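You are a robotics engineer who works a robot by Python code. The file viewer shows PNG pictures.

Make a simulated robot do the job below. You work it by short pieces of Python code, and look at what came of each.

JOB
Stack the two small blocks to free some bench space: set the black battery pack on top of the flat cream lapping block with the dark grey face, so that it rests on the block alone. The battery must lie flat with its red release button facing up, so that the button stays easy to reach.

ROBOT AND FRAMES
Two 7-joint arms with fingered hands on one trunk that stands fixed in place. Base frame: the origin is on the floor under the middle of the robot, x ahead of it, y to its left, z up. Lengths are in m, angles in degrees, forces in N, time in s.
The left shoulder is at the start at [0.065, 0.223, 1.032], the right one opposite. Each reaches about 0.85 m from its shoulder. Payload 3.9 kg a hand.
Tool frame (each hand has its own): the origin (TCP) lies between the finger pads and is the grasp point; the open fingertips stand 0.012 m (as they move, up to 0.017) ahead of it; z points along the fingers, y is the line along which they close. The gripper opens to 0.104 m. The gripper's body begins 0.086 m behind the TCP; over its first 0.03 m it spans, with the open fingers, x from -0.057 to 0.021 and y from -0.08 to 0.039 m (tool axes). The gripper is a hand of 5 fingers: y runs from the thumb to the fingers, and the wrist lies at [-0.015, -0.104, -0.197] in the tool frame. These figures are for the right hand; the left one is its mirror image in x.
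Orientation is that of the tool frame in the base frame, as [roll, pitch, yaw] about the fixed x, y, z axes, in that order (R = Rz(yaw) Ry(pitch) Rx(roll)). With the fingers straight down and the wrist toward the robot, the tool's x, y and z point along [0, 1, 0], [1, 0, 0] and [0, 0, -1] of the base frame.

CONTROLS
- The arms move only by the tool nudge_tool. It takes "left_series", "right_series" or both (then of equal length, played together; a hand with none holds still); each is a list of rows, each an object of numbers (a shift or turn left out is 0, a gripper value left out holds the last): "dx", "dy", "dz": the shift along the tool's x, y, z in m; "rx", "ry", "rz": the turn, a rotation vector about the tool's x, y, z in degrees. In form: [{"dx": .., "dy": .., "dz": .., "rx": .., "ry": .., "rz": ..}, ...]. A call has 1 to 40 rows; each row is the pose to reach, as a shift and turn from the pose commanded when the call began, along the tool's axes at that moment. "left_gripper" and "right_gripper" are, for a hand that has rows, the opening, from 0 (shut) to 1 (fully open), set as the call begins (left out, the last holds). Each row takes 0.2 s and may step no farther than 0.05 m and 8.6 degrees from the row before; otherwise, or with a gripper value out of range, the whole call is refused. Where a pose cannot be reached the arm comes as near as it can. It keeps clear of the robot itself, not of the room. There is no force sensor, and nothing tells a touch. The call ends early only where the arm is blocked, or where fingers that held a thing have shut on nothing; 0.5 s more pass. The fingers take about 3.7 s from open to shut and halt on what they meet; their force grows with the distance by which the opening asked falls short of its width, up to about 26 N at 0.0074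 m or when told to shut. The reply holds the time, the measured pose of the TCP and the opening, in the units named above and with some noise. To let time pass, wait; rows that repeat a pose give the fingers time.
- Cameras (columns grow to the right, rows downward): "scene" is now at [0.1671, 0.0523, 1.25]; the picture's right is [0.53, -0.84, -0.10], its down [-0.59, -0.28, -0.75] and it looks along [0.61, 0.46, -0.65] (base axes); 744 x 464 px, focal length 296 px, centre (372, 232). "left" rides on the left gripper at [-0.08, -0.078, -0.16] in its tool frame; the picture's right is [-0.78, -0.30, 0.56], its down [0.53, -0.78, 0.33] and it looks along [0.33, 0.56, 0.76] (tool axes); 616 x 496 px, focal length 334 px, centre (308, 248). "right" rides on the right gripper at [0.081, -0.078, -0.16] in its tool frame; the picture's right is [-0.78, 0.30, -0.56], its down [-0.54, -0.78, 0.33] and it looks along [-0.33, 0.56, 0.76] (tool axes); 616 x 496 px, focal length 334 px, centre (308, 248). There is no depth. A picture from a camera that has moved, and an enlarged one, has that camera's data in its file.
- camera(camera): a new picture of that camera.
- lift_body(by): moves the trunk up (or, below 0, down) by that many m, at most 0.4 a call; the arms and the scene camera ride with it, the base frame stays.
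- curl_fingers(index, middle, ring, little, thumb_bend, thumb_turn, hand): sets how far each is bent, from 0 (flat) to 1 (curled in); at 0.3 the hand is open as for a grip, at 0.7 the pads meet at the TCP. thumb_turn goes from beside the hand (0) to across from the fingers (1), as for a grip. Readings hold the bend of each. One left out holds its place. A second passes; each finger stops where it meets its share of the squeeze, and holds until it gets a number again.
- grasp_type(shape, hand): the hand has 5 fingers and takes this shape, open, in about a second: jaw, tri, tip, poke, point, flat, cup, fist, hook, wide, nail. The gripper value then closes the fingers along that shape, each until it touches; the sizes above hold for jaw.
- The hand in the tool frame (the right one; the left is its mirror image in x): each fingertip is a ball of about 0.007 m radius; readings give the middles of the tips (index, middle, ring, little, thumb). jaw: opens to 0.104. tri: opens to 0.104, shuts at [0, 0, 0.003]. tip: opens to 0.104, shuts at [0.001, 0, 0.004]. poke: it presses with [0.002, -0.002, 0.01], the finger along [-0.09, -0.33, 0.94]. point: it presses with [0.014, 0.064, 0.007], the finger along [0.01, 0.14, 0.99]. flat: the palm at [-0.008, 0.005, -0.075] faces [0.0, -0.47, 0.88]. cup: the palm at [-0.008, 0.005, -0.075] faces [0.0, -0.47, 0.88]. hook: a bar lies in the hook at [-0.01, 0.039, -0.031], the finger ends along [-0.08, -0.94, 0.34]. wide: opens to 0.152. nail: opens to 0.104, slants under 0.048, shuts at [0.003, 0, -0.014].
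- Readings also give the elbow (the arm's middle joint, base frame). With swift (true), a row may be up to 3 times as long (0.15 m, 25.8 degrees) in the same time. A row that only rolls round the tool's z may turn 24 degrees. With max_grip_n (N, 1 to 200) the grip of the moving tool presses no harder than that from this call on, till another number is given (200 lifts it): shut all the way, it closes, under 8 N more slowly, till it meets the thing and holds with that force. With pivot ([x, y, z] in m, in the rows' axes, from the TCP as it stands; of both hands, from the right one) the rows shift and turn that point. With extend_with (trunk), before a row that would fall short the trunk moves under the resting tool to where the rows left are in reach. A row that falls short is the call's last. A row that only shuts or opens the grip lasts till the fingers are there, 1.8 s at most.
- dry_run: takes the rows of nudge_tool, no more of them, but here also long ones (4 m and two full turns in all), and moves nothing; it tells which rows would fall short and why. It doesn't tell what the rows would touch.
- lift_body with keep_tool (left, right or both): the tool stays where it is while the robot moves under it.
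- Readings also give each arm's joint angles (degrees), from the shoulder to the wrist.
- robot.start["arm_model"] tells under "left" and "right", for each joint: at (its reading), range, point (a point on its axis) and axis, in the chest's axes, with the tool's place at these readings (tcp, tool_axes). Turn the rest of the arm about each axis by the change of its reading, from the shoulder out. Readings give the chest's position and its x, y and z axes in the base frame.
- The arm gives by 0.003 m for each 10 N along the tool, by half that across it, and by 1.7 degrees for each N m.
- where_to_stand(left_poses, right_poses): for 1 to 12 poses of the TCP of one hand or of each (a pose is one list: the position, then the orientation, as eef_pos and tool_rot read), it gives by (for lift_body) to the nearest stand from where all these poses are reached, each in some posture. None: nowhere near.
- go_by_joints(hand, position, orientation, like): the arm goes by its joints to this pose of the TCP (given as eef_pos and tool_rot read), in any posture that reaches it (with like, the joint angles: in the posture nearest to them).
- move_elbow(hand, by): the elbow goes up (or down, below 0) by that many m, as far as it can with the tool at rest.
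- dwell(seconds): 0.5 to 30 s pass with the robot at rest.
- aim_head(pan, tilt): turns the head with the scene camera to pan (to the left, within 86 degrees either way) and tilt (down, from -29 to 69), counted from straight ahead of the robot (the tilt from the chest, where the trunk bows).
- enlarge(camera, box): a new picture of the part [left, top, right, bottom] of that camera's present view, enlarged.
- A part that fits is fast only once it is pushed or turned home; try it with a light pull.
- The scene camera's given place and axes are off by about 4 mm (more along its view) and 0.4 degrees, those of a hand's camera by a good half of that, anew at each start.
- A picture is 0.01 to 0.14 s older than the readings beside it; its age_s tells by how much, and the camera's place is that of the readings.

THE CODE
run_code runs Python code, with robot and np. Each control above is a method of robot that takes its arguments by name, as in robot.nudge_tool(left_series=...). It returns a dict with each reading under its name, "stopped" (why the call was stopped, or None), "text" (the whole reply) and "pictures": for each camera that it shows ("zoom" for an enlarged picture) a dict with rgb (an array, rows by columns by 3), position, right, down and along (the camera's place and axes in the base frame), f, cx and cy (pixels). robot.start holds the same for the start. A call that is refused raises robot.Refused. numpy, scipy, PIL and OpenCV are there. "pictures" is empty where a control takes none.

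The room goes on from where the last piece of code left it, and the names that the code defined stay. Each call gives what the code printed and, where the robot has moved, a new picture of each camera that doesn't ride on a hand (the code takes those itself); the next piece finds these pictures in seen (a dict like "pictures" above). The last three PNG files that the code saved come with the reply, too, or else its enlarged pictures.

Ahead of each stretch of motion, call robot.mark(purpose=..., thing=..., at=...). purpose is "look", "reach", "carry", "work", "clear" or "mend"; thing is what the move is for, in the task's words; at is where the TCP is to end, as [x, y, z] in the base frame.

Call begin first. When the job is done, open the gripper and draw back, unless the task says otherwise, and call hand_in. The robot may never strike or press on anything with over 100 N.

Request:
begin()

```text
The code runs in /workdir/runs/start0.
time: 0.0
left_eef_pos: [0.4146, 0.4598, 1.0409]
left_tool_rot: [-179.9, 0.0, 90.0]
left_width: 0.104
left_shape: jaw
left_bend: [0.3, 0.3, 0.3, 0.3, 0.3, 0.97]
left_fingertips: [[-0.0059, 0.0585, 0.0021], [0.0115, 0.0594, 0.004], [0.028, 0.0604, 0.0004], [0.0418, 0.0573, -0.0193], [-0.0007, -0.0599, 0.0017]]
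left_joint angles: [37.3, 96.9, 9.0, 107.4, 95.9, -86.3, 18.4]
left_elbow: [0.0662, 0.5496, 1.0784]
right_eef_pos: [0.4625, 0.0799, 1.0419]
right_tool_rot: [-179.8, 0.1, 89.9]
right_width: 0.1037
right_shape: jaw
right_bend: [0.3, 0.3, 0.3, 0.3, 0.3, 0.97]
right_fingertips: [[0.0064, 0.0579, 0.0028], [-0.0108, 0.059, 0.0036], [-0.0278, 0.0588, -0.0002], [-0.0438, 0.0571, -0.0191], [-0.0003, -0.0592, 0.0022]]
right_joint angles: [121.7, 4.2, -73.5, 94.1, -105.8, 105.7, -94.6]
right_elbow: [0.3671, -0.2283, 1.1525]
trunk travel left (down, up): [-0.159, 0.233]
chest position: [0.0267, 0.0028, 1.0396]
chest axes: [[0.9812, -0.0001, -0.1932], [-0.0004, 1.0, -0.0024], [0.1932, 0.0025, 0.9812]]
head pan, tilt: [32.7, 31.2]
at 0 s; pictures: scene
```

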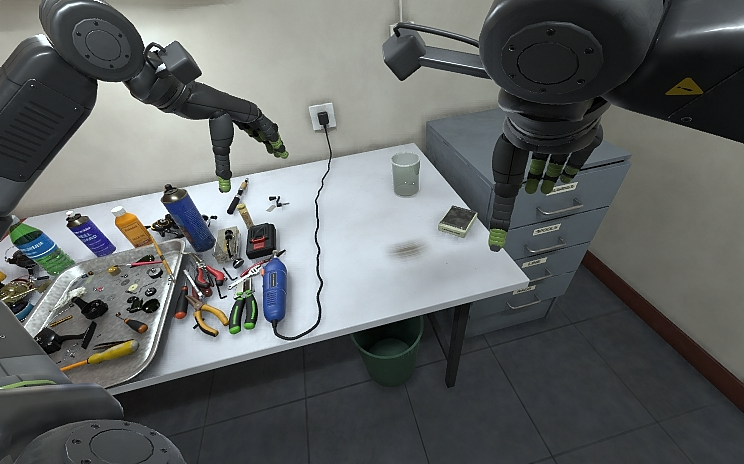

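```python
from PIL import Image
import json
s=robot.start
print(s.keys())
for k,v in s['pictures']['scene'].items():
    if k!='rgb': print(k,v)
print(s['arm_model'])
def save(p,n): Image.fromarray(p['rgb']).save(n)
z1=robot.enlarge(camera='scene',box=[215,195,315,285])['pictures']['zoom']
z2=robot.enlarge(camera='scene',box=[415,185,500,255])['pictures']['zoom']
save(z1,'z1.png');save(z2,'z2.png')
print({k:v for k,v in z1.items() if k!='rgb'},z1['rgb'].shape)
l=robot.camera(camera='left')['pictures']['left'];r=robot.camera(camera='right')['pictures']['right']
Image.fromarray(np.hstack([l['rgb'],r['rgb']])).save('hands.png')
```

```text
dict_keys(['stopped', 'text', 'time', 'left_eef_pos', 'left_tool_rot', 'left_width', 'left_shape', 'left_bend', 'left_fingertips', 'left_joint angles', 'left_elbow', 'right_eef_pos', 'right_tool_rot', 'right_width', 'right_shape', 'right_bend', 'right_fingertips', 'right_joint angles', 'right_elbow', 'trunk travel left (down, up)', 'chest position', 'chest axes', 'head pan, tilt', 'pictures', 'arm_model'])
position [0.1671 0.0523 1.25  ]
right [ 0.5302 -0.8417 -0.1023]
down [-0.5925 -0.2815 -0.7548]
along [ 0.6065  0.4608 -0.648 ]
f 296.0
cx 372.0
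cy 232.0
age_s 0.053
{'left': {'at': [37.3, 96.89, 9.05, 107.41, 95.85, -86.29, 18.37], 'range': [[-66.0, 170.0], [-23.0, 147.0], [-147.0, 147.0], [2.0, 144.0], [-164.0, 164.0], [-115.0, 115.0], [-172.0, 172.0]], 'point': [[0.0385, 0.151, 0.0008], [0.0384, 0.2205, 0.001], [0.0312, 0.3181, 0.0106], [0.0282, 0.5453, 0.0475], [0.0968, 0.5335, 0.1176], [0.2367, 0.4684, 0.2536], [0.2777, 0.4686, 0.2169]], 'axis': [[0.0005, -1.0, -0.0024], [0.7947, -0.0011, 0.607], [0.0733, -0.9925, -0.0978], [0.72, 0.1205, -0.6834], [-0.6804, 0.3163, -0.6611], [-0.2092, -0.9483, -0.2385], [-0.745, -0.0034, 0.6671]], 'slides': [False, False, False, False, False, False, False], 'tcp': [0.3773, 0.4543, 0.0802], 'tool_axes': [[-0.001, 1.0, 0.0039], [0.9811, 0.0002, 0.1935], [0.1935, 0.004, -0.9811]]}, 'right': {'at': [121.73, 4.18, -73.51, 94.12, -105.78, 105.72, -94.59], 'range': [[-66.0, 170.0], [-23.0, 147.0], [-147.0, 147.0], [2.0, 144.0], [-164.0, 164.0], [-115.0, 115.0], [-172.0, 172.0]], 'point': [[0.0386, -0.1561, 0.0001], [0.0386, -0.2256, -0.0001], [0.1219, -0.2328, 0.0515], [0.3145, -0.2306, 0.1776], [0.3166, -0.138, 0.2119], [0.2855, 0.0591, 0.2617], [0.3265, 0.0593, 0.225]], 'axis': [[0.0005, -1.0, -0.0024], [0.527, 0.0023, -0.8499], [0.8476, -0.0738, 0.5254], [-0.5228, -0.2853, 0.8033], [-0.1514, 0.9584, 0.2419], [-0.6652, 0.0823, -0.7421], [0.7448, 0.0034, -0.6672]], 'slides': [False, False, False, False, False, False, False], 'tcp': [0.4261, 0.0749, 0.0884], 'tool_axes': [[-0.001, 1.0, 0.0039], [0.9811, 0.0002, 0.1933], [0.1933, 0.004, -0.9811]]}}
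{'position': array([0.1671, 0.0523, 1.25  ]), 'right': array([ 0.5302, -0.8417, -0.1023]), 'down': array([-0.5925, -0.2815, -0.7548]), 'along': array([ 0.6065,  0.4608, -0.648 ]), 'f': 1526.1, 'cx': 923.6, 'cy': 190.8, 'age_s': 0.053} (464, 744, 3)
at 0 s; pictures: z1.png, z2.png, hands.png
```

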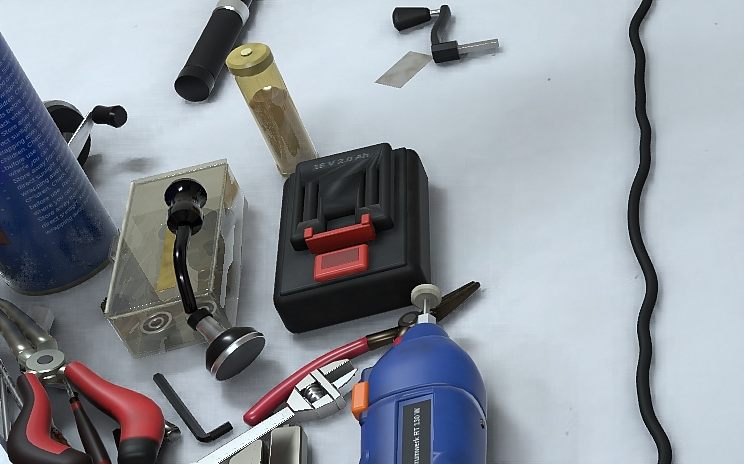

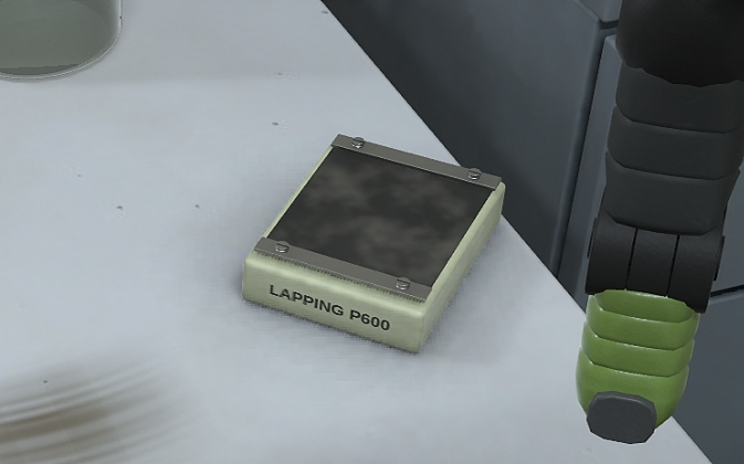

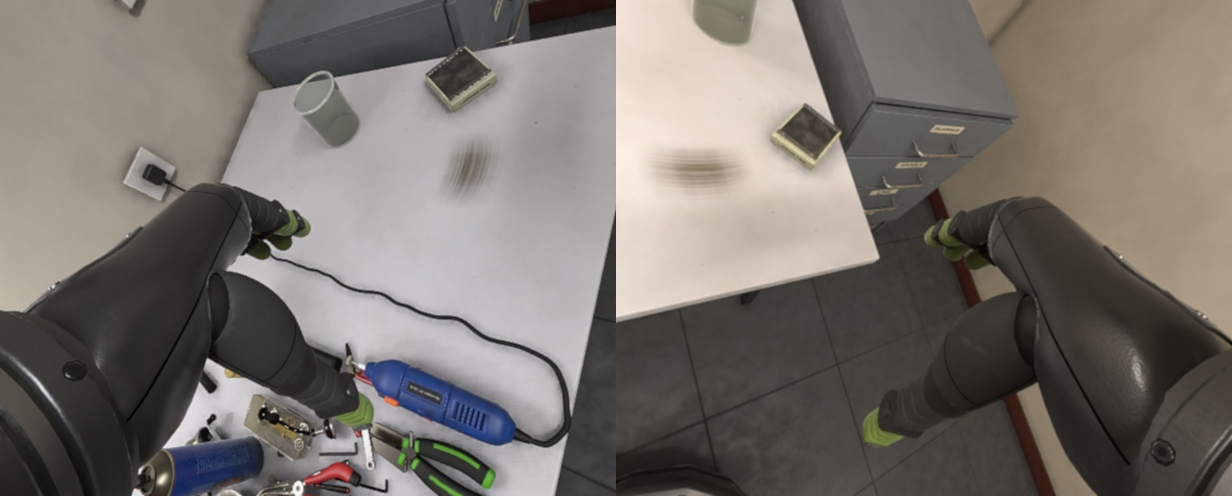

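```python
zl=robot.enlarge(camera='left',box=[410,35,510,120])['pictures']['zoom']
zr=robot.enlarge(camera='right',box=[140,92,240,177])['pictures']['zoom']
zl2=robot.enlarge(camera='left',box=[230,320,430,480])['pictures']['zoom']
save(zl,'zl.png');save(zr,'zr.png');save(zl2,'zl2.png')
for z in (z2,zl,zr,zl2): print({k:v for k,v in z.items() if k!='rgb'},z['rgb'].shape)
```

```text
{'position': array([0.1671, 0.0523, 1.25  ]), 'right': array([ 0.5302, -0.8417, -0.1023]), 'down': array([-0.5925, -0.2815, -0.7548]), 'along': array([ 0.6065,  0.4608, -0.648 ]), 'f': 1962.1, 'cx': -194.7, 'cy': 311.5, 'age_s': 0.053} (464, 744, 3)
{'position': array([0.3343, 0.3795, 1.2026]), 'right': array([-0.2948, -0.7776, -0.5554]), 'down': array([-0.7781,  0.5328, -0.3328]), 'along': array([ 0.5547,  0.3341, -0.7621]), 'f': 1947.6, 'cx': -579.0, 'cy': 1242.9, 'age_s': 0.032} (496, 616, 3)
{'position': array([0.3858, 0.1613, 1.2025]), 'right': array([ 0.2967, -0.7759,  0.5566]), 'down': array([-0.7773, -0.5348, -0.3313]), 'along': array([ 0.5547, -0.3344, -0.7619]), 'f': 1947.6, 'cx': 996.6, 'cy': 910.3, 'age_s': 0.048} (496, 616, 3)
{'position': array([0.3343, 0.3795, 1.2026]), 'right': array([-0.2948, -0.7776, -0.5554]), 'down': array([-0.7781,  0.5328, -0.3328]), 'along': array([ 0.5547,  0.3341, -0.7621]), 'f': 1028.0, 'cx': 240.2, 'cy': -220.2, 'age_s': 0.032} (496, 616, 3)
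at 0 s; pictures: zl.png, zr.png, zl2.png
```

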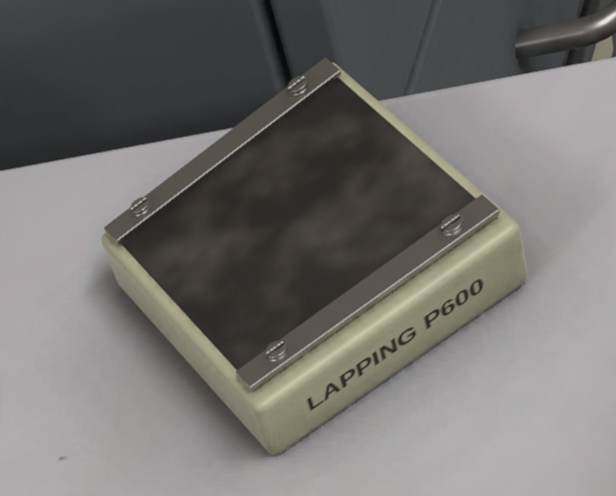

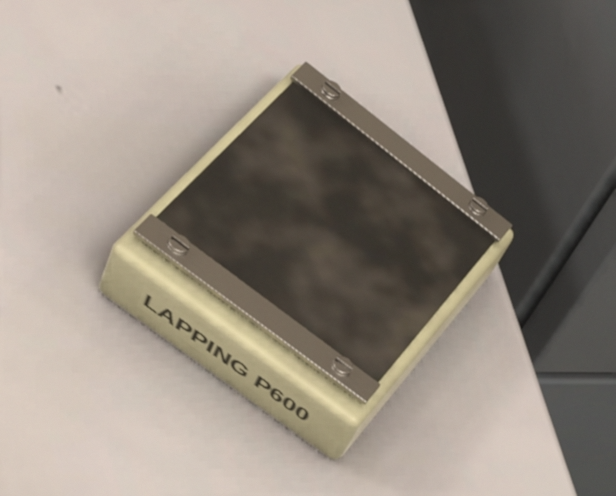

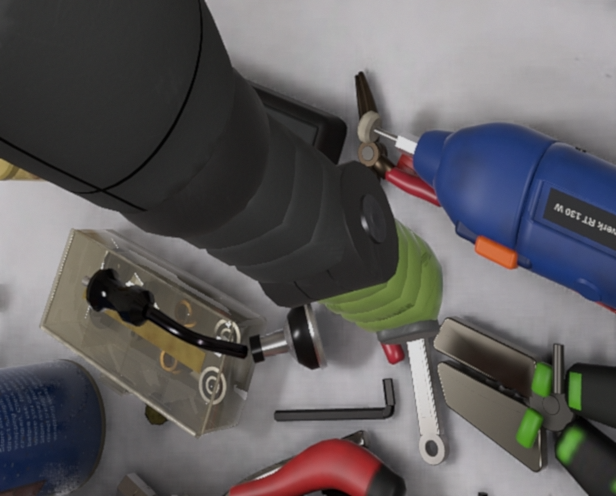

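```python
np.set_printoptions(precision=4,suppress=True)
def ray(p,uv):
    d=p['along']+p['right']*(uv[0]-p['cx'])/p['f']+p['down']*(uv[1]-p['cy'])/p['f']
    return np.array(p['position']),d/np.linalg.norm(d)
def tri(*obs):
    A=np.zeros((3,3));b=np.zeros(3);rs=[]
    for p,uv in obs:
        o,d=ray(p,uv);M=np.eye(3)-np.outer(d,d);A+=M;b+=M@o;rs.append((o,M))
    x=np.linalg.solve(A,b)
    return x,np.array([np.linalg.norm(M@(x-o)) for o,M in rs])
def onz(p,uv,z):
    o,d=ray(p,uv);return o+d*(z-o[2])/d[2]
def proj(p,X):
    v=np.array(X)-p['position'];w=v@p['along']
    return np.array([p['cx']+p['f']*(v@p['right'])/w,p['cy']+p['f']*(v@p['down'])/w]).T
pts={'screw nearL':((282,247),(276,349),(178,243)),
'screw nearR':((403,283),(452,223),(342,365)),
'screw farL':((358,142),(140,205),(330,90)),
'screw farR':((474,173),(297,84),(478,206)),
'paper nL':((266,238),(238,368),(159,218)),
'paper nR':((431,287),(478,197),(377,379)),
'paper fL':((334,147),(121,243),(294,81)),
'paper fR':((491,191),(339,77),(494,241)),
'bot nL':((244,299),(275,455),(101,291)),
'bot nR':((418,353),(526,279),(340,459)),
'speck':((275,124),(63,458),(59,89)),
}
for k,v in pts.items():
    print(k,*tri((z2,v[0]),(zl,v[1]),(zr,v[2])), tri((zl,v[1]),(zr,v[2]))[0])
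print('wheel',tri((z1,(426,294)),(zl2,(368,126))))
print('plier tip',tri((z1,(479,284)),(zl2,(361,71))))
print('allen end',tri((z1,(157,376)),(zl2,(276,415))))
print('allen end2',tri((z1,(230,426)),(zl2,(388,380))))
print('orange',tri((z1,(359,400)),(zl2,(497,252))))
```

```text
screw nearL [0.7333 0.2501 0.7645] [0.0014 0.0021 0.0023] [0.7361 0.2493 0.7616]
screw nearR [0.7316 0.2023 0.7649] [0.0015 0.0022 0.0026] [0.7352 0.2011 0.761 ]
screw farL [0.8087 0.2479 0.7644] [0.0015 0.0022 0.0026] [0.8129 0.247  0.7606]
screw farR [0.8076 0.2002 0.7644] [0.0018 0.0024 0.0029] [0.813  0.1986 0.7595]
paper nL [0.7389 0.2584 0.7615] [0.0016 0.002  0.0028] [0.743  0.2575 0.7569]
paper nR [0.736  0.1934 0.7627] [0.0012 0.0018 0.0022] [0.7392 0.1922 0.7592]
paper fL [0.8064 0.2568 0.7604] [0.0015 0.0016 0.0024] [0.811  0.2559 0.7561]
paper fR [0.8025 0.1915 0.7618] [0.0019 0.0022 0.0029] [0.8082 0.1897 0.7566]
bot nL [0.725  0.261  0.7402] [0.0013 0.0019 0.0026] [0.7282 0.2603 0.7361]
bot nR [0.7236 0.1911 0.7404] [0.0018 0.0018 0.003 ] [0.7287 0.1892 0.734 ]
speck [0.7703 0.2919 0.7608] [0.0288 0.0163 0.0138] [0.7755 0.3006 0.7361]
wheel (array([0.4526, 0.572 , 0.767 ]), array([0.0001, 0.0001]))
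plier tip (array([0.4825, 0.5744, 0.7465]), array([0.0001, 0.0001]))
allen end (array([0.3635, 0.6736, 0.7465]), array([0.0002, 0.0002]))
allen end2 (array([0.3599, 0.6149, 0.7451]), array([0., 0.]))
orange (array([0.3833, 0.5332, 0.782 ]), array([0.0004, 0.0004]))
at 0 s; pictures: none, as the robot has not moved
```

```python
z3=robot.enlarge(camera='scene',box=[225,212,300,268])['pictures']['zoom']
im=Image.fromarray(z3['rgb']); 
a=(np.clip((z3['rgb']/255.)**0.55,0,1)*255).astype('uint8')
Image.fromarray(a).resize((1488,928),Image.LANCZOS).save('z3.png')
print({k:v for k,v in z3.items() if k!='rgb'})
z4=robot.enlarge(camera='scene',box=[140,165,340,345])['pictures']['zoom']
Image.fromarray(z4['rgb']).resize((1488,928),Image.LANCZOS).save('z4.png')
```

```text
{'position': array([0.1671, 0.0523, 1.25  ]), 'right': array([ 0.5302, -0.8417, -0.1023]), 'down': array([-0.5925, -0.2815, -0.7548]), 'along': array([ 0.6065,  0.4608, -0.648 ]), 'f': 2452.6, 'cx': 1279.3, 'cy': 165.7, 'age_s': 0.053}
at 0 s; pictures: z3.png, z4.png
```

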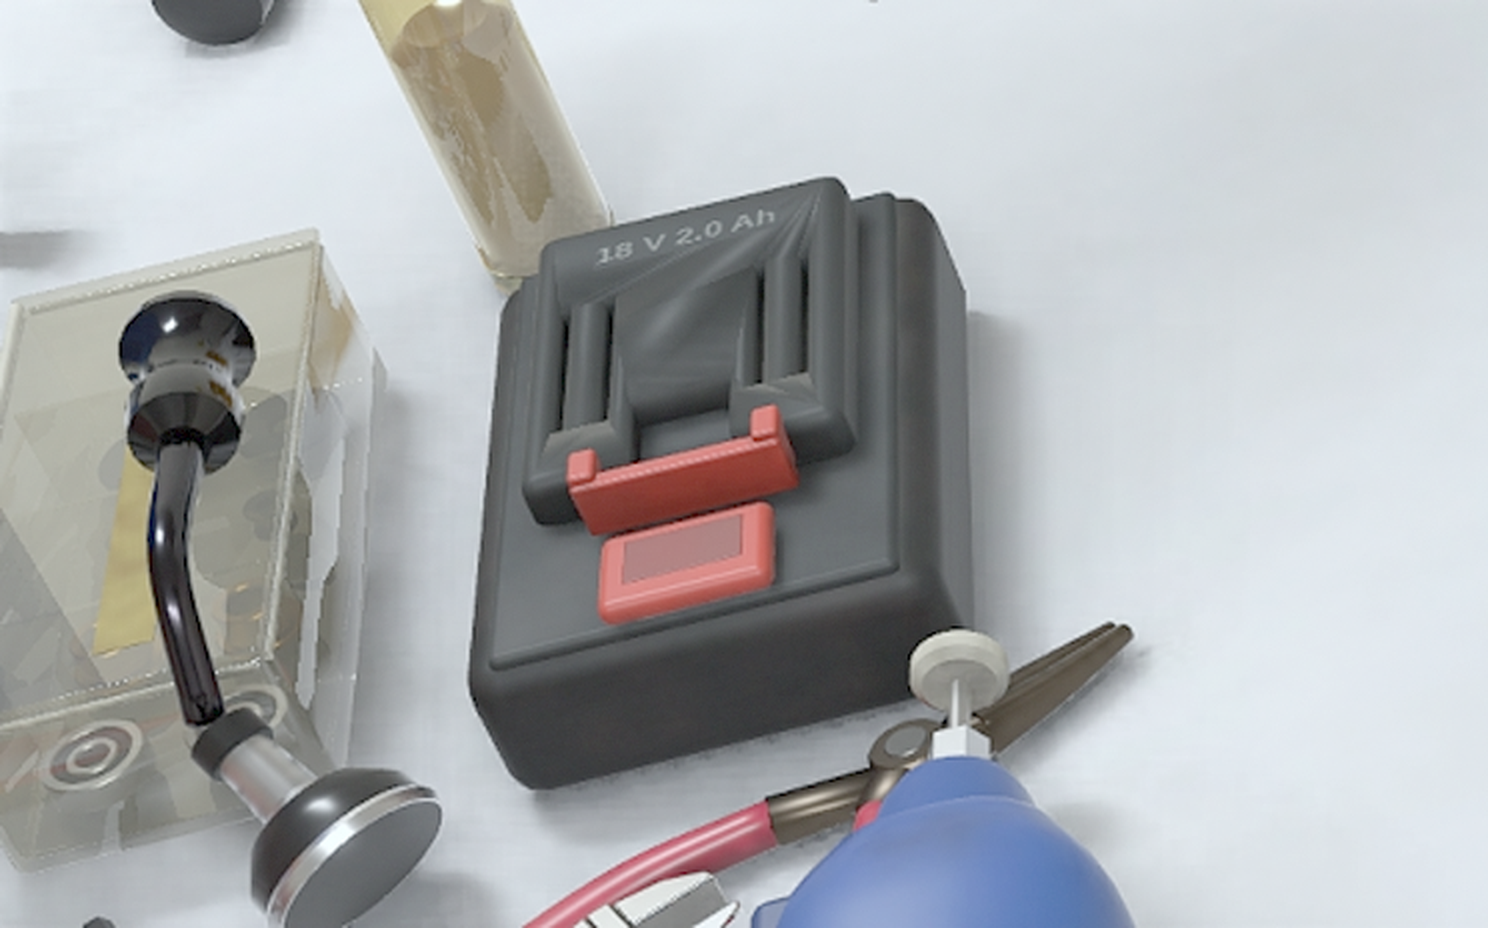

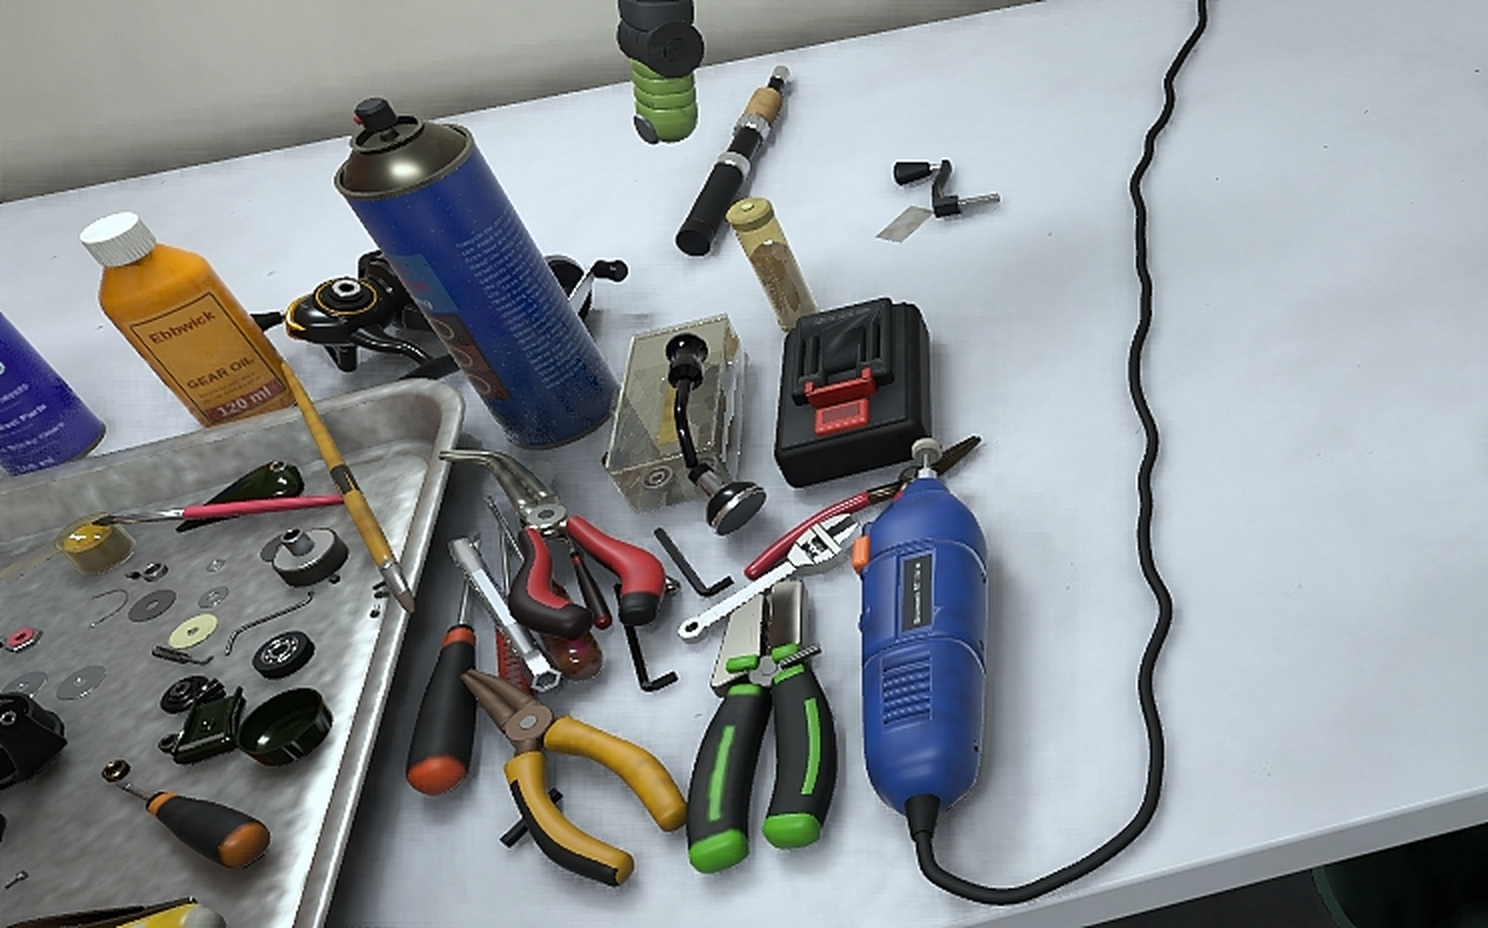

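```python
def h2(uv): return (uv[0]/2,uv[1]/2)
T=0.742
def vert(p,uvb,uvt,T=T):
    b=onz(p,uvb,T);o,d=ray(p,uvt)
    t=((b-o)[:2]@d[:2])/(d[:2]@d[:2]);x=o+t*d
    return b,x
print('nl',vert(z3,h2((528,795)),h2((468,688))))
print('fr',vert(z3,h2((968,298)),h2((925,195))))
for zt in (0.775,0.78):
    c=[onz(z3,h2(u),zt) for u in [(466,690),(920,585),(925,192),(503,290)]]
    print(zt,np.array(c),[np.linalg.norm(c[i]-c[(i+1)%4]) for i in range(4)],[np.degrees(np.arctan2(*(c[(i+1)%4]-c[i])[1::-1])) for i in range(4)],np.mean(c,0))
print('top corner tri',tri((z3,h2((920,585))),(zl2,(345,120))))
print('box fr',vert(z3,h2((388,370)),h2((320,230))))
print('box nr',vert(z3,h2((348,770)),h2((272,655))))
print('box nl',vert(z1,(134,358),(103,311)))
print('box top fl',tri((z1,(132,181)),(zl2,(41,325))),'fr',tri((z1,(227,160)),(zl2,(72,229))))
print('knob',tri((z1,(238,356)),(zl2,(318,336))))
print('crank',tri((z1,(185,195)),(zl2,(100,288))))
print('vial',vert(z1,(298,167),(248,54)))
z4c=z4
print('can',vert(z4,h2((560,400)),h2((372,105))))
print('cup',tri((s['pictures']['scene'],(405,158)),(l,(314,92))))
```

```text
nl (array([0.4155, 0.6396, 0.742 ]), array([0.4152, 0.6397, 0.7654]))
fr (array([0.5326, 0.6653, 0.742 ]), array([0.5325, 0.6653, 0.7647]))
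0.775 [[0.4098 0.628  0.775 ]
 [0.4572 0.5816 0.775 ]
 [0.5253 0.6529 0.775 ]
 [0.4759 0.6996 0.775 ]] [np.float64(0.0663429415159811), np.float64(0.09857925741261295), np.float64(0.06792089319282649), np.float64(0.09747844215964997)] [np.float64(-44.377174855060595), np.float64(46.34335000965824), np.float64(136.57903280836317), np.float64(-132.72637666839736)] [0.4671 0.6405 0.775 ]
0.78 [[0.4073 0.6219 0.78  ]
 [0.4542 0.576  0.78  ]
 [0.5215 0.6466 0.78  ]
 [0.4727 0.6927 0.78  ]] [np.float64(0.06564459476318138), np.float64(0.09754158101879598), np.float64(0.06720593642237545), np.float64(0.09645235329481155)] [np.float64(-44.377174855060524), np.float64(46.343350009658366), np.float64(136.57903280836325), np.float64(-132.72637666839742)] [0.4639 0.6343 0.78  ]
top corner tri (array([0.4552, 0.5762, 0.7795]), array([0.0008, 0.0008]))
box fr (array([0.4736, 0.7459, 0.742 ]), array([0.4742, 0.7456, 0.7727]))
box nr (array([0.4058, 0.6708, 0.742 ]), array([0.4046, 0.6712, 0.7679]))
box nl (array([0.3674, 0.701 , 0.742 ]), array([0.3671, 0.7011, 0.775 ]))
box top fl (array([0.436 , 0.7726, 0.7771]), array([0.0003, 0.0003])) fr (array([0.4727, 0.7438, 0.7738]), array([0.0004, 0.0004]))
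knob (array([0.385 , 0.6331, 0.7592]), array([0.0006, 0.0006]))
crank (array([0.4378, 0.7263, 0.7833]), array([0.0001, 0.0001]))
vial (array([0.5076, 0.7449, 0.742 ]), array([0.5094, 0.744 , 0.819 ]))
can (array([0.4017, 0.816 , 0.742 ]), array([0.4021, 0.8159, 0.9275]))
cup (array([0.8503, 0.4196, 0.8545]), array([0.0003, 0.0003]))
at 0 s; pictures: none, as the robot has not moved
```

```python
from scipy.spatial.transform import Rotation as Ro
def Rtool(head,tilt_y=0,tilt_x=0):
    h=np.radians(head);y=np.array([np.cos(h),np.sin(h),0]);z=np.array([0,0,-1.]);x=np.cross(y,z)
    return np.c_[x,y,z]@Ro.from_euler('y',tilt_y,degrees=True).as_matrix()@Ro.from_euler('x',tilt_x,degrees=True).as_matrix()
def rpy(R): return [float(v) for v in Ro.from_matrix(R).as_euler('xyz',degrees=True)]
def Rof(e): return Ro.from_euler('xyz',e,degrees=True).as_matrix()
for ty in (0,10,20):
  for hd in (-91,0):
    g=[0.469,0.645,0.76]+rpy(Rtool(-44,ty));p=[0.771,0.225,0.785]+rpy(Rtool(hd,ty));p2=[0.771,0.225,0.84]+rpy(Rtool(hd,ty))
    print(ty,hd,Rtool(hd,ty)[:,2],robot.where_to_stand(left_poses=[g,p,p2])['text'])
print(robot.where_to_stand(left_poses=[[0.469,0.645,0.76]+rpy(Rtool(-44,0))]))
```

```text
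0 -91 [ 0.  0. -1.] by: None
0 0 [ 0.  0. -1.] by: -0.1
10 -91 [ 0.1736 -0.003  -0.9848] by: None
10 0 [ 0.      0.1736 -0.9848] by: -0.1
20 -91 [ 0.342  -0.006  -0.9397] by: None
20 0 [ 0.      0.342  -0.9397] by: -0.1
{'stopped': None, 'text': 'by: -0.1', 'by': -0.1, 'pictures': {}}
at 0 s; pictures: scene
```

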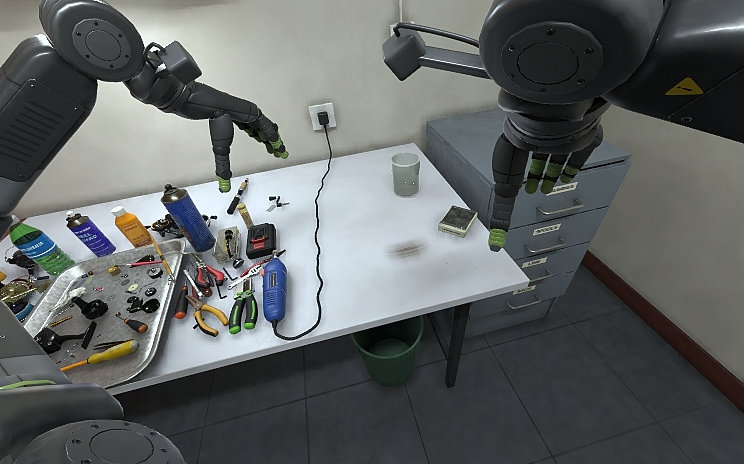

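```python
for ty in (0,10,20,30,40):
  out=[]
  for hd in (-91,-80,-70,-60,-45,-30,0,20):
    p=[0.771,0.225,0.785]+rpy(Rtool(hd,ty))
    out.append((hd,robot.where_to_stand(left_poses=[p])['by']))
  print(ty,out, 'grasp',robot.where_to_stand(left_poses=[[0.469,0.645,0.76]+rpy(Rtool(-44,ty))])['by'])
for tx in (-20,-10,10,20):
  print(tx,Rtool(-91,0,tx)[:,2],[(ty,robot.where_to_stand(left_poses=[[0.771,0.225,0.785]+rpy(Rtool(-91,ty,tx))])['by']) for ty in (0,10,20,25,30)])
print('long grasp',robot.where_to_stand(left_poses=[[0.469,0.645,0.76]+rpy(Rtool(46,0))])['by'])
```

```text
0 [(-91, None), (-80, None), (-70, None), (-60, None), (-45, None), (-30, -0.1), (0, -0.1), (20, -0.1)] grasp -0.1
10 [(-91, None), (-80, None), (-70, None), (-60, -0.1), (-45, -0.1), (-30, -0.1), (0, -0.1), (20, -0.1)] grasp -0.1
20 [(-91, None), (-80, -0.1), (-70, -0.1), (-60, -0.1), (-45, -0.1), (-30, -0.1), (0, -0.1), (20, -0.1)] grasp -0.1
30 [(-91, -0.1), (-80, -0.1), (-70, -0.1), (-60, -0.1), (-45, -0.1), (-30, -0.1), (0, -0.1), (20, -0.1)] grasp -0.1
40 [(-91, -0.1), (-80, -0.1), (-70, -0.1), (-60, -0.1), (-45, -0.1), (-30, -0.1), (0, -0.1), (20, None)] grasp 0.0
-20 [-0.006  -0.342  -0.9397] [(0, None), (10, None), (20, None), (25, None), (30, None)]
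-10 [-0.003  -0.1736 -0.9848] [(0, None), (10, None), (20, None), (25, None), (30, -0.1)]
10 [ 0.003   0.1736 -0.9848] [(0, None), (10, None), (20, None), (25, -0.1), (30, -0.1)]
20 [ 0.006   0.342  -0.9397] [(0, None), (10, None), (20, None), (25, -0.1), (30, -0.1)]
long grasp 0.0
at 0 s; pictures: scene
```

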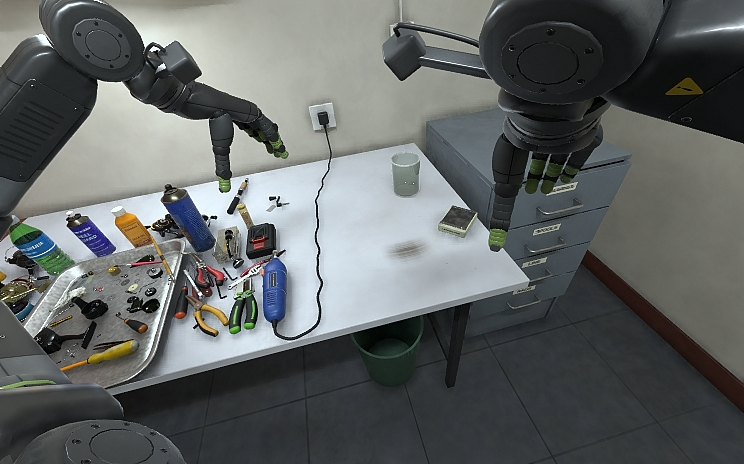

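```python
M=s['arm_model']['left']
def fk(q,M=M):
    Tm=np.eye(4);P=[]
    for i in range(7):
        p=np.array(M['point'][i]);a=np.array(M['axis'][i]);a/=np.linalg.norm(a)
        P.append((Tm@np.r_[p,1])[:3])
        R=Ro.from_rotvec(a*np.radians(q[i]-M['at'][i])).as_matrix()
        A=np.eye(4);A[:3,:3]=R;A[:3,3]=p-R@p;Tm=Tm@A
    return (Tm@np.r_[M['tcp'],1])[:3],Tm[:3,:3]@np.array(M['tool_axes']).T,np.array(P)
for e in (2,10,20,30,40):
    q=list(M['at']);q[3]=e;P=fk(q)[2];print(e,np.linalg.norm(P[5]-P[1]))
def reach(dirv,hd=0,want=(0.0,)):
    R=Rtool(hd);w=R@np.array([0.015,-0.104,-0.197]);res=[]
    for d in np.arange(0.56,0.76,0.01):
        W=np.array([0.065,0.223,1.032])+d*np.array(dirv)
        res.append((round(d,2),robot.where_to_stand(left_poses=[list(map(float,W-w))+rpy(R)])['by']))
    return [(float(a),b) for a,b in res]
for a in (0,-20,-40):
    print(a,reach([np.cos(np.radians(a)),0,np.sin(np.radians(a))]))
```

```text
2 0.6306934687986324
10 0.6311802630501129
20 0.6274725185856219
30 0.6189971313241383
40 0.6058189306966876
0 [(0.56, -0.1), (0.57, -0.1), (0.58, -0.1), (0.59, -0.1), (0.6, -0.1), (0.61, -0.1), (0.62, -0.1), (0.63, -0.1), (0.64, None), (0.65, None), (0.66, None), (0.67, None), (0.68, None), (0.69, None), (0.7, None), (0.71, None), (0.72, None), (0.73, None), (0.74, None), (0.75, None)]
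-20 [(0.56, -0.1), (0.57, -0.1), (0.58, -0.1), (0.59, -0.1), (0.6, -0.1), (0.61, -0.1), (0.62, -0.1), (0.63, -0.1), (0.64, -0.1), (0.65, -0.1), (0.66, -0.1), (0.67, -0.1), (0.68, -0.1), (0.69, None), (0.7, None), (0.71, None), (0.72, None), (0.73, None), (0.74, None), (0.75, None)]
-40 [(0.56, -0.1), (0.57, -0.1), (0.58, -0.1), (0.59, -0.1), (0.6, -0.1), (0.61, -0.1), (0.62, -0.1), (0.63, -0.1), (0.64, -0.1), (0.65, -0.1), (0.66, -0.1), (0.67, -0.1), (0.68, -0.1), (0.69, -0.1), (0.7, -0.1), (0.71, -0.1), (0.72, None), (0.73, None), (0.74, None), (0.75, None)]
at 0 s; pictures: scene
```

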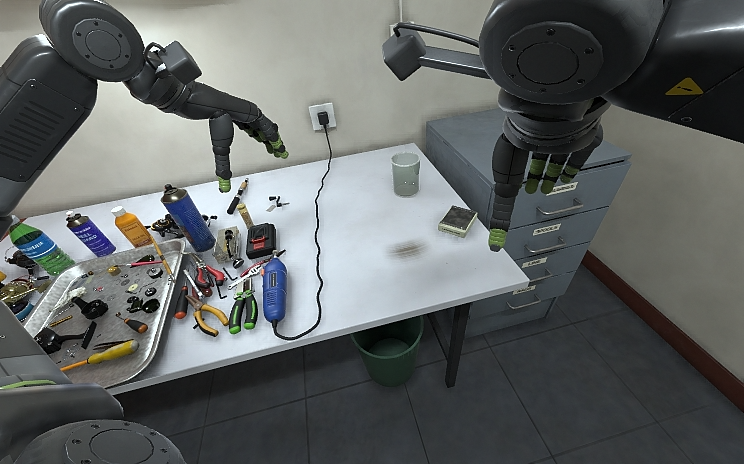

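```python
S0=s['pictures']['scene']
for uv in [(110,390),(300,340),(529,281),(415,143),(200,184)]: print(uv,onz(S0,uv,0.742))
print('cable',[onz(S0,uv,0.745)[:2] for uv in [(320,310),(318,260),(317,200),(330,160)]])
print('dremel',tri((z1,(417,440)),(zl2,(580,208))))
```

```text
(110, 390) [0.0724 0.6107 0.742 ]
(300, 340) [0.3149 0.3705 0.742 ]
(529, 281) [0.652  0.0325 0.742 ]
(415, 143) [1.1713 0.5454 0.742 ]
(200, 184) [0.597  1.1372 0.742 ]
cable [array([0.3847, 0.3779]), array([0.4941, 0.4759]), array([0.6948, 0.6498]), array([0.9252, 0.7805])]
dremel (array([0.3845, 0.4986, 0.7747]), array([0.0026, 0.0026]))
at 0 s; pictures: none, as the robot has not moved
```

```python
robot.mark(purpose='reach',thing='black battery pack',at=[0.469,0.645,0.762])
st=robot.lift_body(by=-0.12)
print(st['text'])
z5=robot.camera(camera='scene')['pictures']['scene']
c=proj(z5,[0.469,0.645,0.765]);print(c)
z5=robot.enlarge(camera='scene',box=[int(c[0]-45),int(c[1]-30),int(c[0]+45),int(c[1]+30)])['pictures']['zoom']
def big(p,n,g=0.6,k=2):
    a=(np.clip((p['rgb']/255.)**g,0,1)*255).astype('uint8')
    Image.fromarray(a).resize((a.shape[1]*k,a.shape[0]*k),Image.LANCZOS).save(n)
big(z5,'z5.png')
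```

```text
time: 2.1
left_eef_pos: [0.4123, 0.4605, 0.9243]
left_tool_rot: [-179.8, -0.1, 90.0]
left_width: 0.104
left_shape: jaw
left_bend: [0.3, 0.3, 0.3, 0.3, 0.3, 0.97]
left_fingertips: [[-0.0059, 0.0585, 0.0021], [0.0115, 0.0594, 0.004], [0.028, 0.0604, 0.0004], [0.0418, 0.0573, -0.0193], [-0.0007, -0.0599, 0.0017]]
left_joint angles: [57.7, 85.2, 25.2, 111.0, 92.7, -111.1, 20.1]
left_elbow: [0.1563, 0.5485, 0.8705]
right_eef_pos: [0.4619, 0.08, 0.924]
right_tool_rot: [-179.8, 0.2, 90.0]
right_width: 0.1037
right_shape: jaw
right_bend: [0.3, 0.3, 0.3, 0.3, 0.3, 0.97]
right_fingertips: [[0.0064, 0.0579, 0.0028], [-0.0108, 0.059, 0.0036], [-0.0278, 0.0588, -0.0002], [-0.0438, 0.0571, -0.0191], [-0.0003, -0.0592, 0.0022]]
right_joint angles: [143.9, 3.3, -70.7, 99.4, -95.6, 109.8, -86.4]
right_elbow: [0.4161, -0.2204, 1.0407]
trunk travel left (down, up): [-0.039, 0.353]
chest position: [0.0946, 0.0022, 0.895]
chest axes: [[0.9037, -0.001, -0.4282], [0.0, 1.0, -0.0023], [0.4282, 0.0021, 0.9037]]
head pan, tilt: [32.7, 31.2]
[200.2403 165.2868]
at 2 s; pictures: scene, z5.png
```

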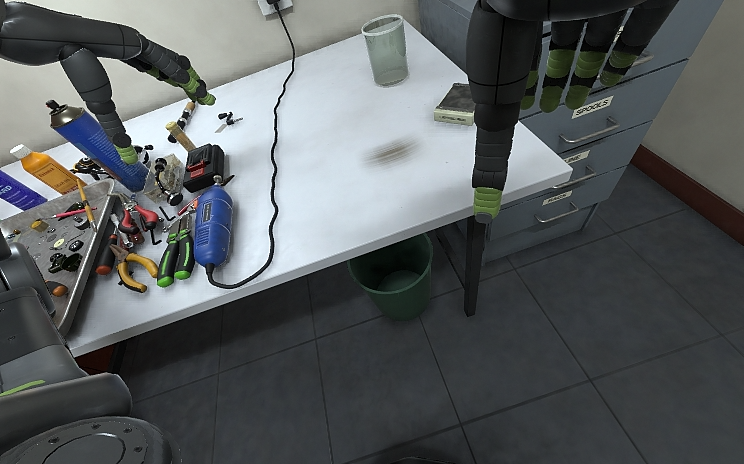

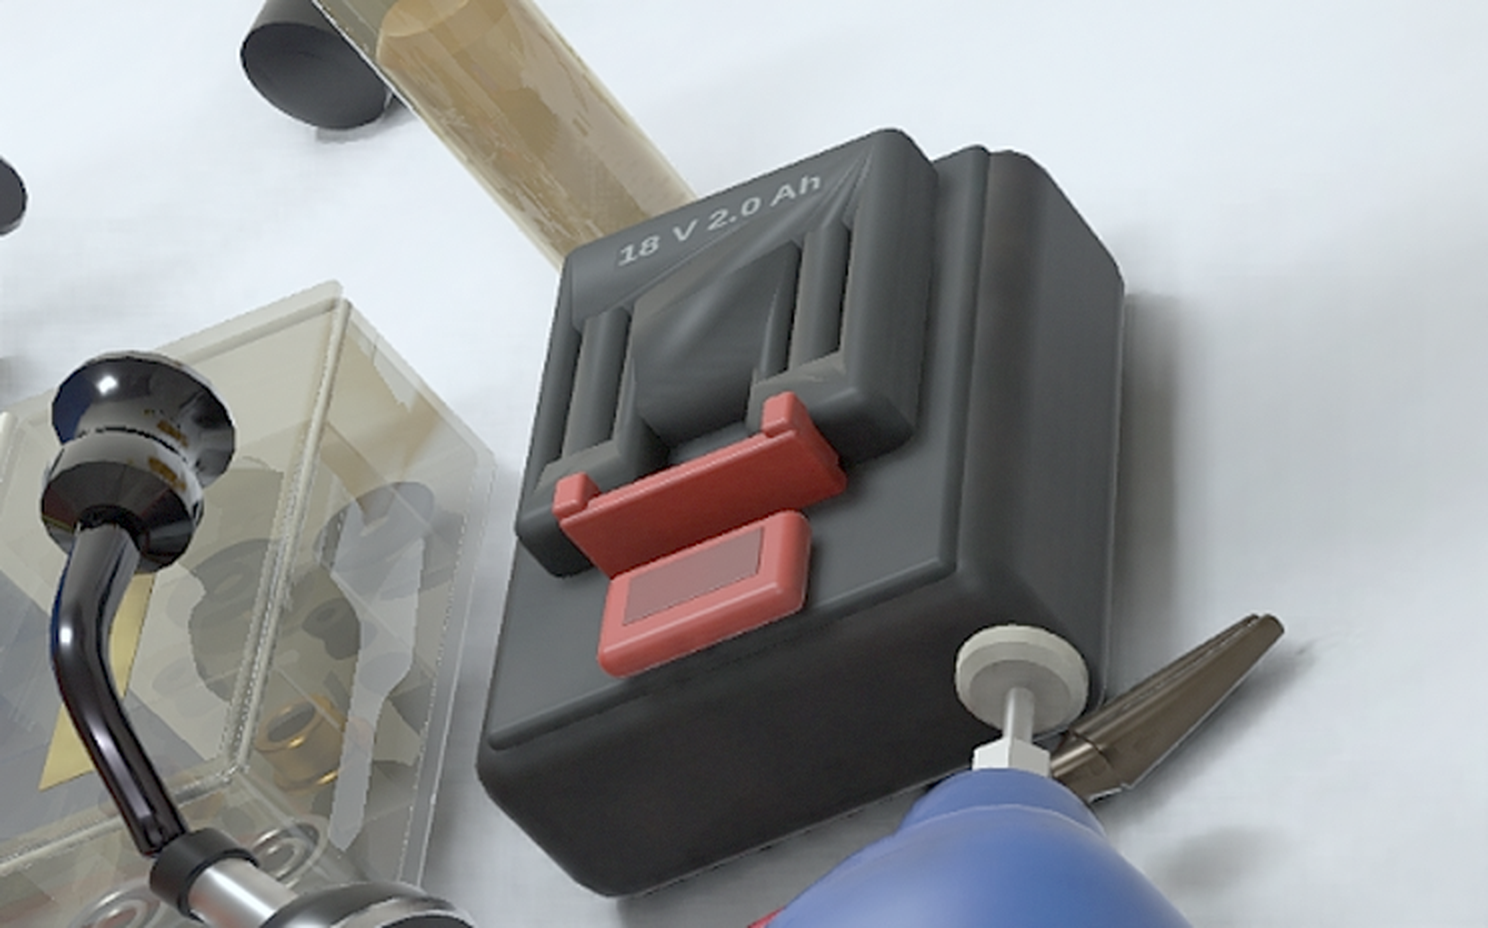

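```python
l1=robot.camera(camera='left')['pictures']['left'];big(l1,'l1.png',0.8)
cur_p=np.array(st['left_eef_pos']);cur_R=Rof(st['left_tool_rot'])
def row(p,R,p0=None,R0=None):
    p0=cur_p if p0 is None else p0;R0=cur_R if R0 is None else R0
    d=R0.T@(np.array(p)-p0);rv=Ro.from_matrix(R0.T@R).as_rotvec(degrees=True)
    return dict(zip(['dx','dy','dz','rx','ry','rz'],map(float,np.r_[d,rv])))
for ty in (10,15,20,25):
    Rg=Rtool(-44,ty);Rp=Rtool(-91,ty)
    rows=[row([0.469,0.645,0.86],Rg),row([0.469,0.645,0.762],Rg),row([0.469,0.645,0.85],Rg),row([0.62,0.40,0.86],Rtool(-70,ty)),row([0.771,0.225,0.82],Rp),row([0.771,0.225,0.785],Rp)]
    print(ty,robot.dry_run(left_series=rows))
F={'plate nl':((491,668),(490,745)),'plate nr':((897,570),(952,570)),'plate fr':((893,193),(985,147)),'btn nl':((624,585),(624,625)),'btn nr':((742,553),(759,574)),'btn fr':((742,516),(763,524)),'tabL':((582,460),(572,487)),'tabR':((765,415),(780,405)),'h':((770,215),(816,182)),'1':((603,256),(626,256)),'wheel':((960,675),(1020,690)),'boxfr':((317,232),(338,283)),'plier':((1120,626),(1268,618))}
for k,v in F.items(): print(k,*tri((z3,h2(v[0])),(z5,h2(v[1]))))
print(z5['position'])
```

```text
10 {'stopped': None, 'text': 'left hand would fall short: row 5, 6 (row 5: joint 2 at its end (1 is at the shoulder); short by 0.07 m and 6.0 degrees; no clear posture reaches the last pose from here; it does with the tool turned by [21.0, -22.0, 4.0] degrees about the base axes; with extend_with the robot looks for a place from which the rows are in reach)\nleft fingertips at the last pose, as now bent (base frame): [[0.766, 0.165, 0.781], [0.783, 0.163, 0.783], [0.799, 0.162, 0.79], [0.81, 0.165, 0.812], [0.774, 0.282, 0.783]]', 'left hand would fall short': 'row 5, 6 (row 5: joint 2 at its end (1 is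 at the shoulder); short by 0.07 m and 6.0 degrees; no clear posture reaches the last pose from here; it does with the tool turned by [21.0, -22.0, 4.0] degrees about the base axes; with extend_with the robot looks for a place from which the rows are in reach)', 'left fingertips at the last pose, as now bent (base frame)': [[0.766, 0.165, 0.781], [0.783, 0.163, 0.783], [0.799, 0.162, 0.79], [0.81, 0.165, 0.812], [0.774, 0.282, 0.783]], 'pictures': {}}
15 {'stopped': None, 'text': 'every row is in reach\nleft fingertips at the last pose, as now bent (base frame): [[0.766, 0.165, 0.781], [0.783, 0.163, 0.784], [0.798, 0.162, 0.793], [0.808, 0.165, 0.815], [0.774, 0.282, 0.783]]', 'every row is in reach': '', 'left fingertips at the last pose, as now bent (base frame)': [[0.766, 0.165, 0.781], [0.783, 0.163, 0.784], [0.798, 0.162, 0.793], [0.808, 0.165, 0.815], [0.774, 0.282, 0.783]], 'pictures': {}}
20 {'stopped': None, 'text': 'every row is in reach\nleft fingertips at the last pose, as now bent (base frame): [[0.767, 0.165, 0.781], [0.783, 0.163, 0.785], [0.798, 0.162, 0.795], [0.805, 0.165, 0.818], [0.774, 0.282, 0.783]]', 'every row is in reach': '', 'left fingertips at the last pose, as now bent (base frame)': [[0.767, 0.165, 0.781], [0.783, 0.163, 0.785], [0.798, 0.162, 0.795], [0.805, 0.165, 0.818], [0.774, 0.282, 0.783]], 'pictures': {}}
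25 {'stopped': None, 'text': 'every row is in reach\nleft fingertips at the last pose, as now bent (base frame): [[0.767, 0.165, 0.78], [0.783, 0.163, 0.786], [0.797, 0.162, 0.797], [0.802, 0.165, 0.821], [0.774, 0.282, 0.783]]', 'every row is in reach': '', 'left fingertips at the last pose, as now bent (base frame)': [[0.767, 0.165, 0.78], [0.783, 0.163, 0.786], [0.797, 0.162, 0.797], [0.802, 0.165, 0.821], [0.774, 0.282, 0.783]], 'pictures': {}}
plate nl [0.422  0.6455 0.7607] [0.0001 0.0001]
plate nr [0.4672 0.6045 0.7596] [0.0002 0.0002]
plate fr [0.5338 0.677  0.7598] [0.0003 0.0003]
btn nl [0.4411 0.634  0.7665] [0.0002 0.0002]
btn nr [0.4547 0.6231 0.7658] [0.0004 0.0004]
btn fr [0.4607 0.6291 0.7667] [0. 0.]
tabL [0.4546 0.6567 0.7721] [0.0003 0.0003]
tabR [0.4755 0.6378 0.7719] [0.0003 0.0003]
h [0.513  0.6796 0.7697] [0.0003 0.0003]
1 [0.4924 0.697  0.7703] [0.0002 0.0002]
wheel [0.4563 0.5809 0.7564] [0.0007 0.0007]
boxfr [0.4783 0.7566 0.7651] [0.0001 0.0001]
plier [0.4885 0.5869 0.7365] [0.0002 0.0002]
[0.283  0.0516 1.065 ]
at 2 s; pictures: scene, l1.png
```

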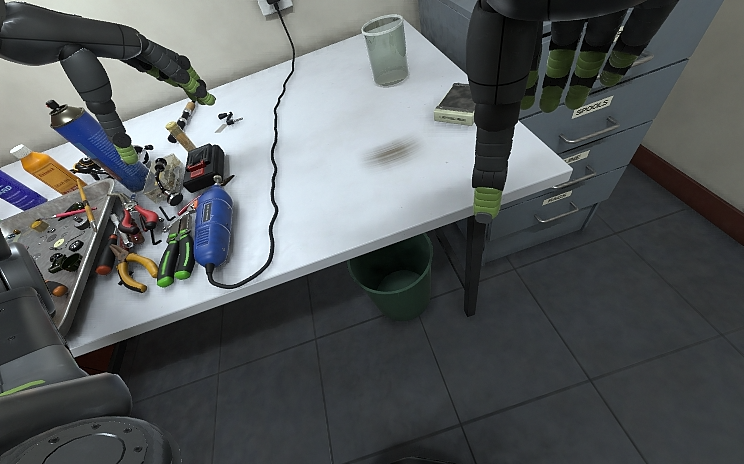

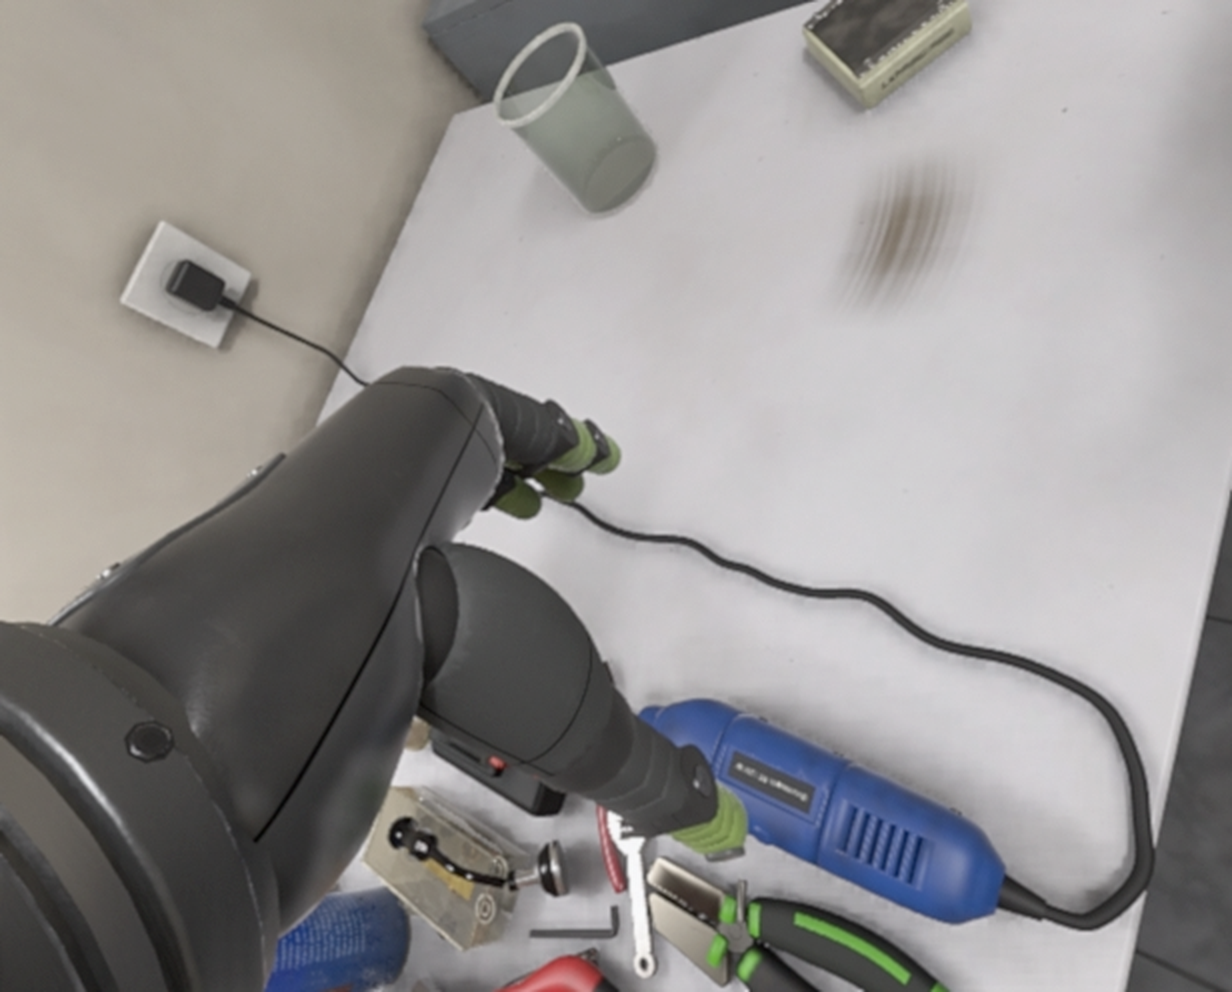

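```python
from scipy.spatial.transform import Slerp
def ease(n): 
    t=np.arange(1,n+1)/n;return 0.5*t+0.5*(3*t**2-2*t**3)
def line(p,R,n):
    sl=Slerp([0,1],Ro.from_matrix([cur_R,R]))
    return [(cur_p+(np.array(p)-cur_p)*t,sl(min(t,1)).as_matrix()) for t in ease(n)]
def play(poses,**kw):
    global cur_p,cur_R,st
    st=robot.nudge_tool(left_series=[row(p,R) for p,R in poses],**kw)
    cur_p,cur_R=np.array(poses[-1][0]),poses[-1][1]
    print('stopped',st['stopped'],'aim',cur_p,np.round(rpy(cur_R),1))
    for k in st:
        if k.startswith('left') or k in('time','chest position'): print(k,st[k])
    return st
TY=20
robot.mark(purpose='reach',thing='black battery pack',at=[0.472,0.650,0.757])
play(line([0.472,0.650,0.845],Rtool(-43.5,TY),9),left_gripper=0.86)
l2=robot.camera(camera='left')['pictures']['left'];big(l2,'l2.png',0.7)
c=proj(l2,[0.472,0.65,0.76]);print(c)
zl3=robot.enlarge(camera='left',box=[int(c[0]-105),int(c[1]-85),int(c[0]+105),int(c[1]+85)])['pictures']['zoom'];big(zl3,'zl3.png')
```

```text
stopped None aim [0.472 0.65  0.845] [180.  -20.   46.5]
time 5.1
left_eef_pos [0.4734, 0.6464, 0.8448]
left_tool_rot [179.4, -19.9, 46.9]
left_width 0.0877
left_shape jaw
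left_bend [0.35, 0.36, 0.35, 0.37, 0.37, 0.98]
left_fingertips [[-0.0052, 0.0521, 0.0045], [0.0105, 0.0509, 0.0035], [0.0276, 0.0526, -0.0001], [0.043, 0.0527, -0.0171], [0.0005, -0.0524, 0.0029]]
left_joint angles [41.9, 81.5, 29.8, 72.7, 92.5, -97.8, -65.7]
left_elbow [0.1581, 0.5526, 0.8468]
left joints allow a turn about the tool's z of [100.0, -130.0]
chest position [0.096, 0.0022, 0.8959]
[405.1422 316.701 ]
at 5 s; pictures: scene, l2.png, zl3.png
```

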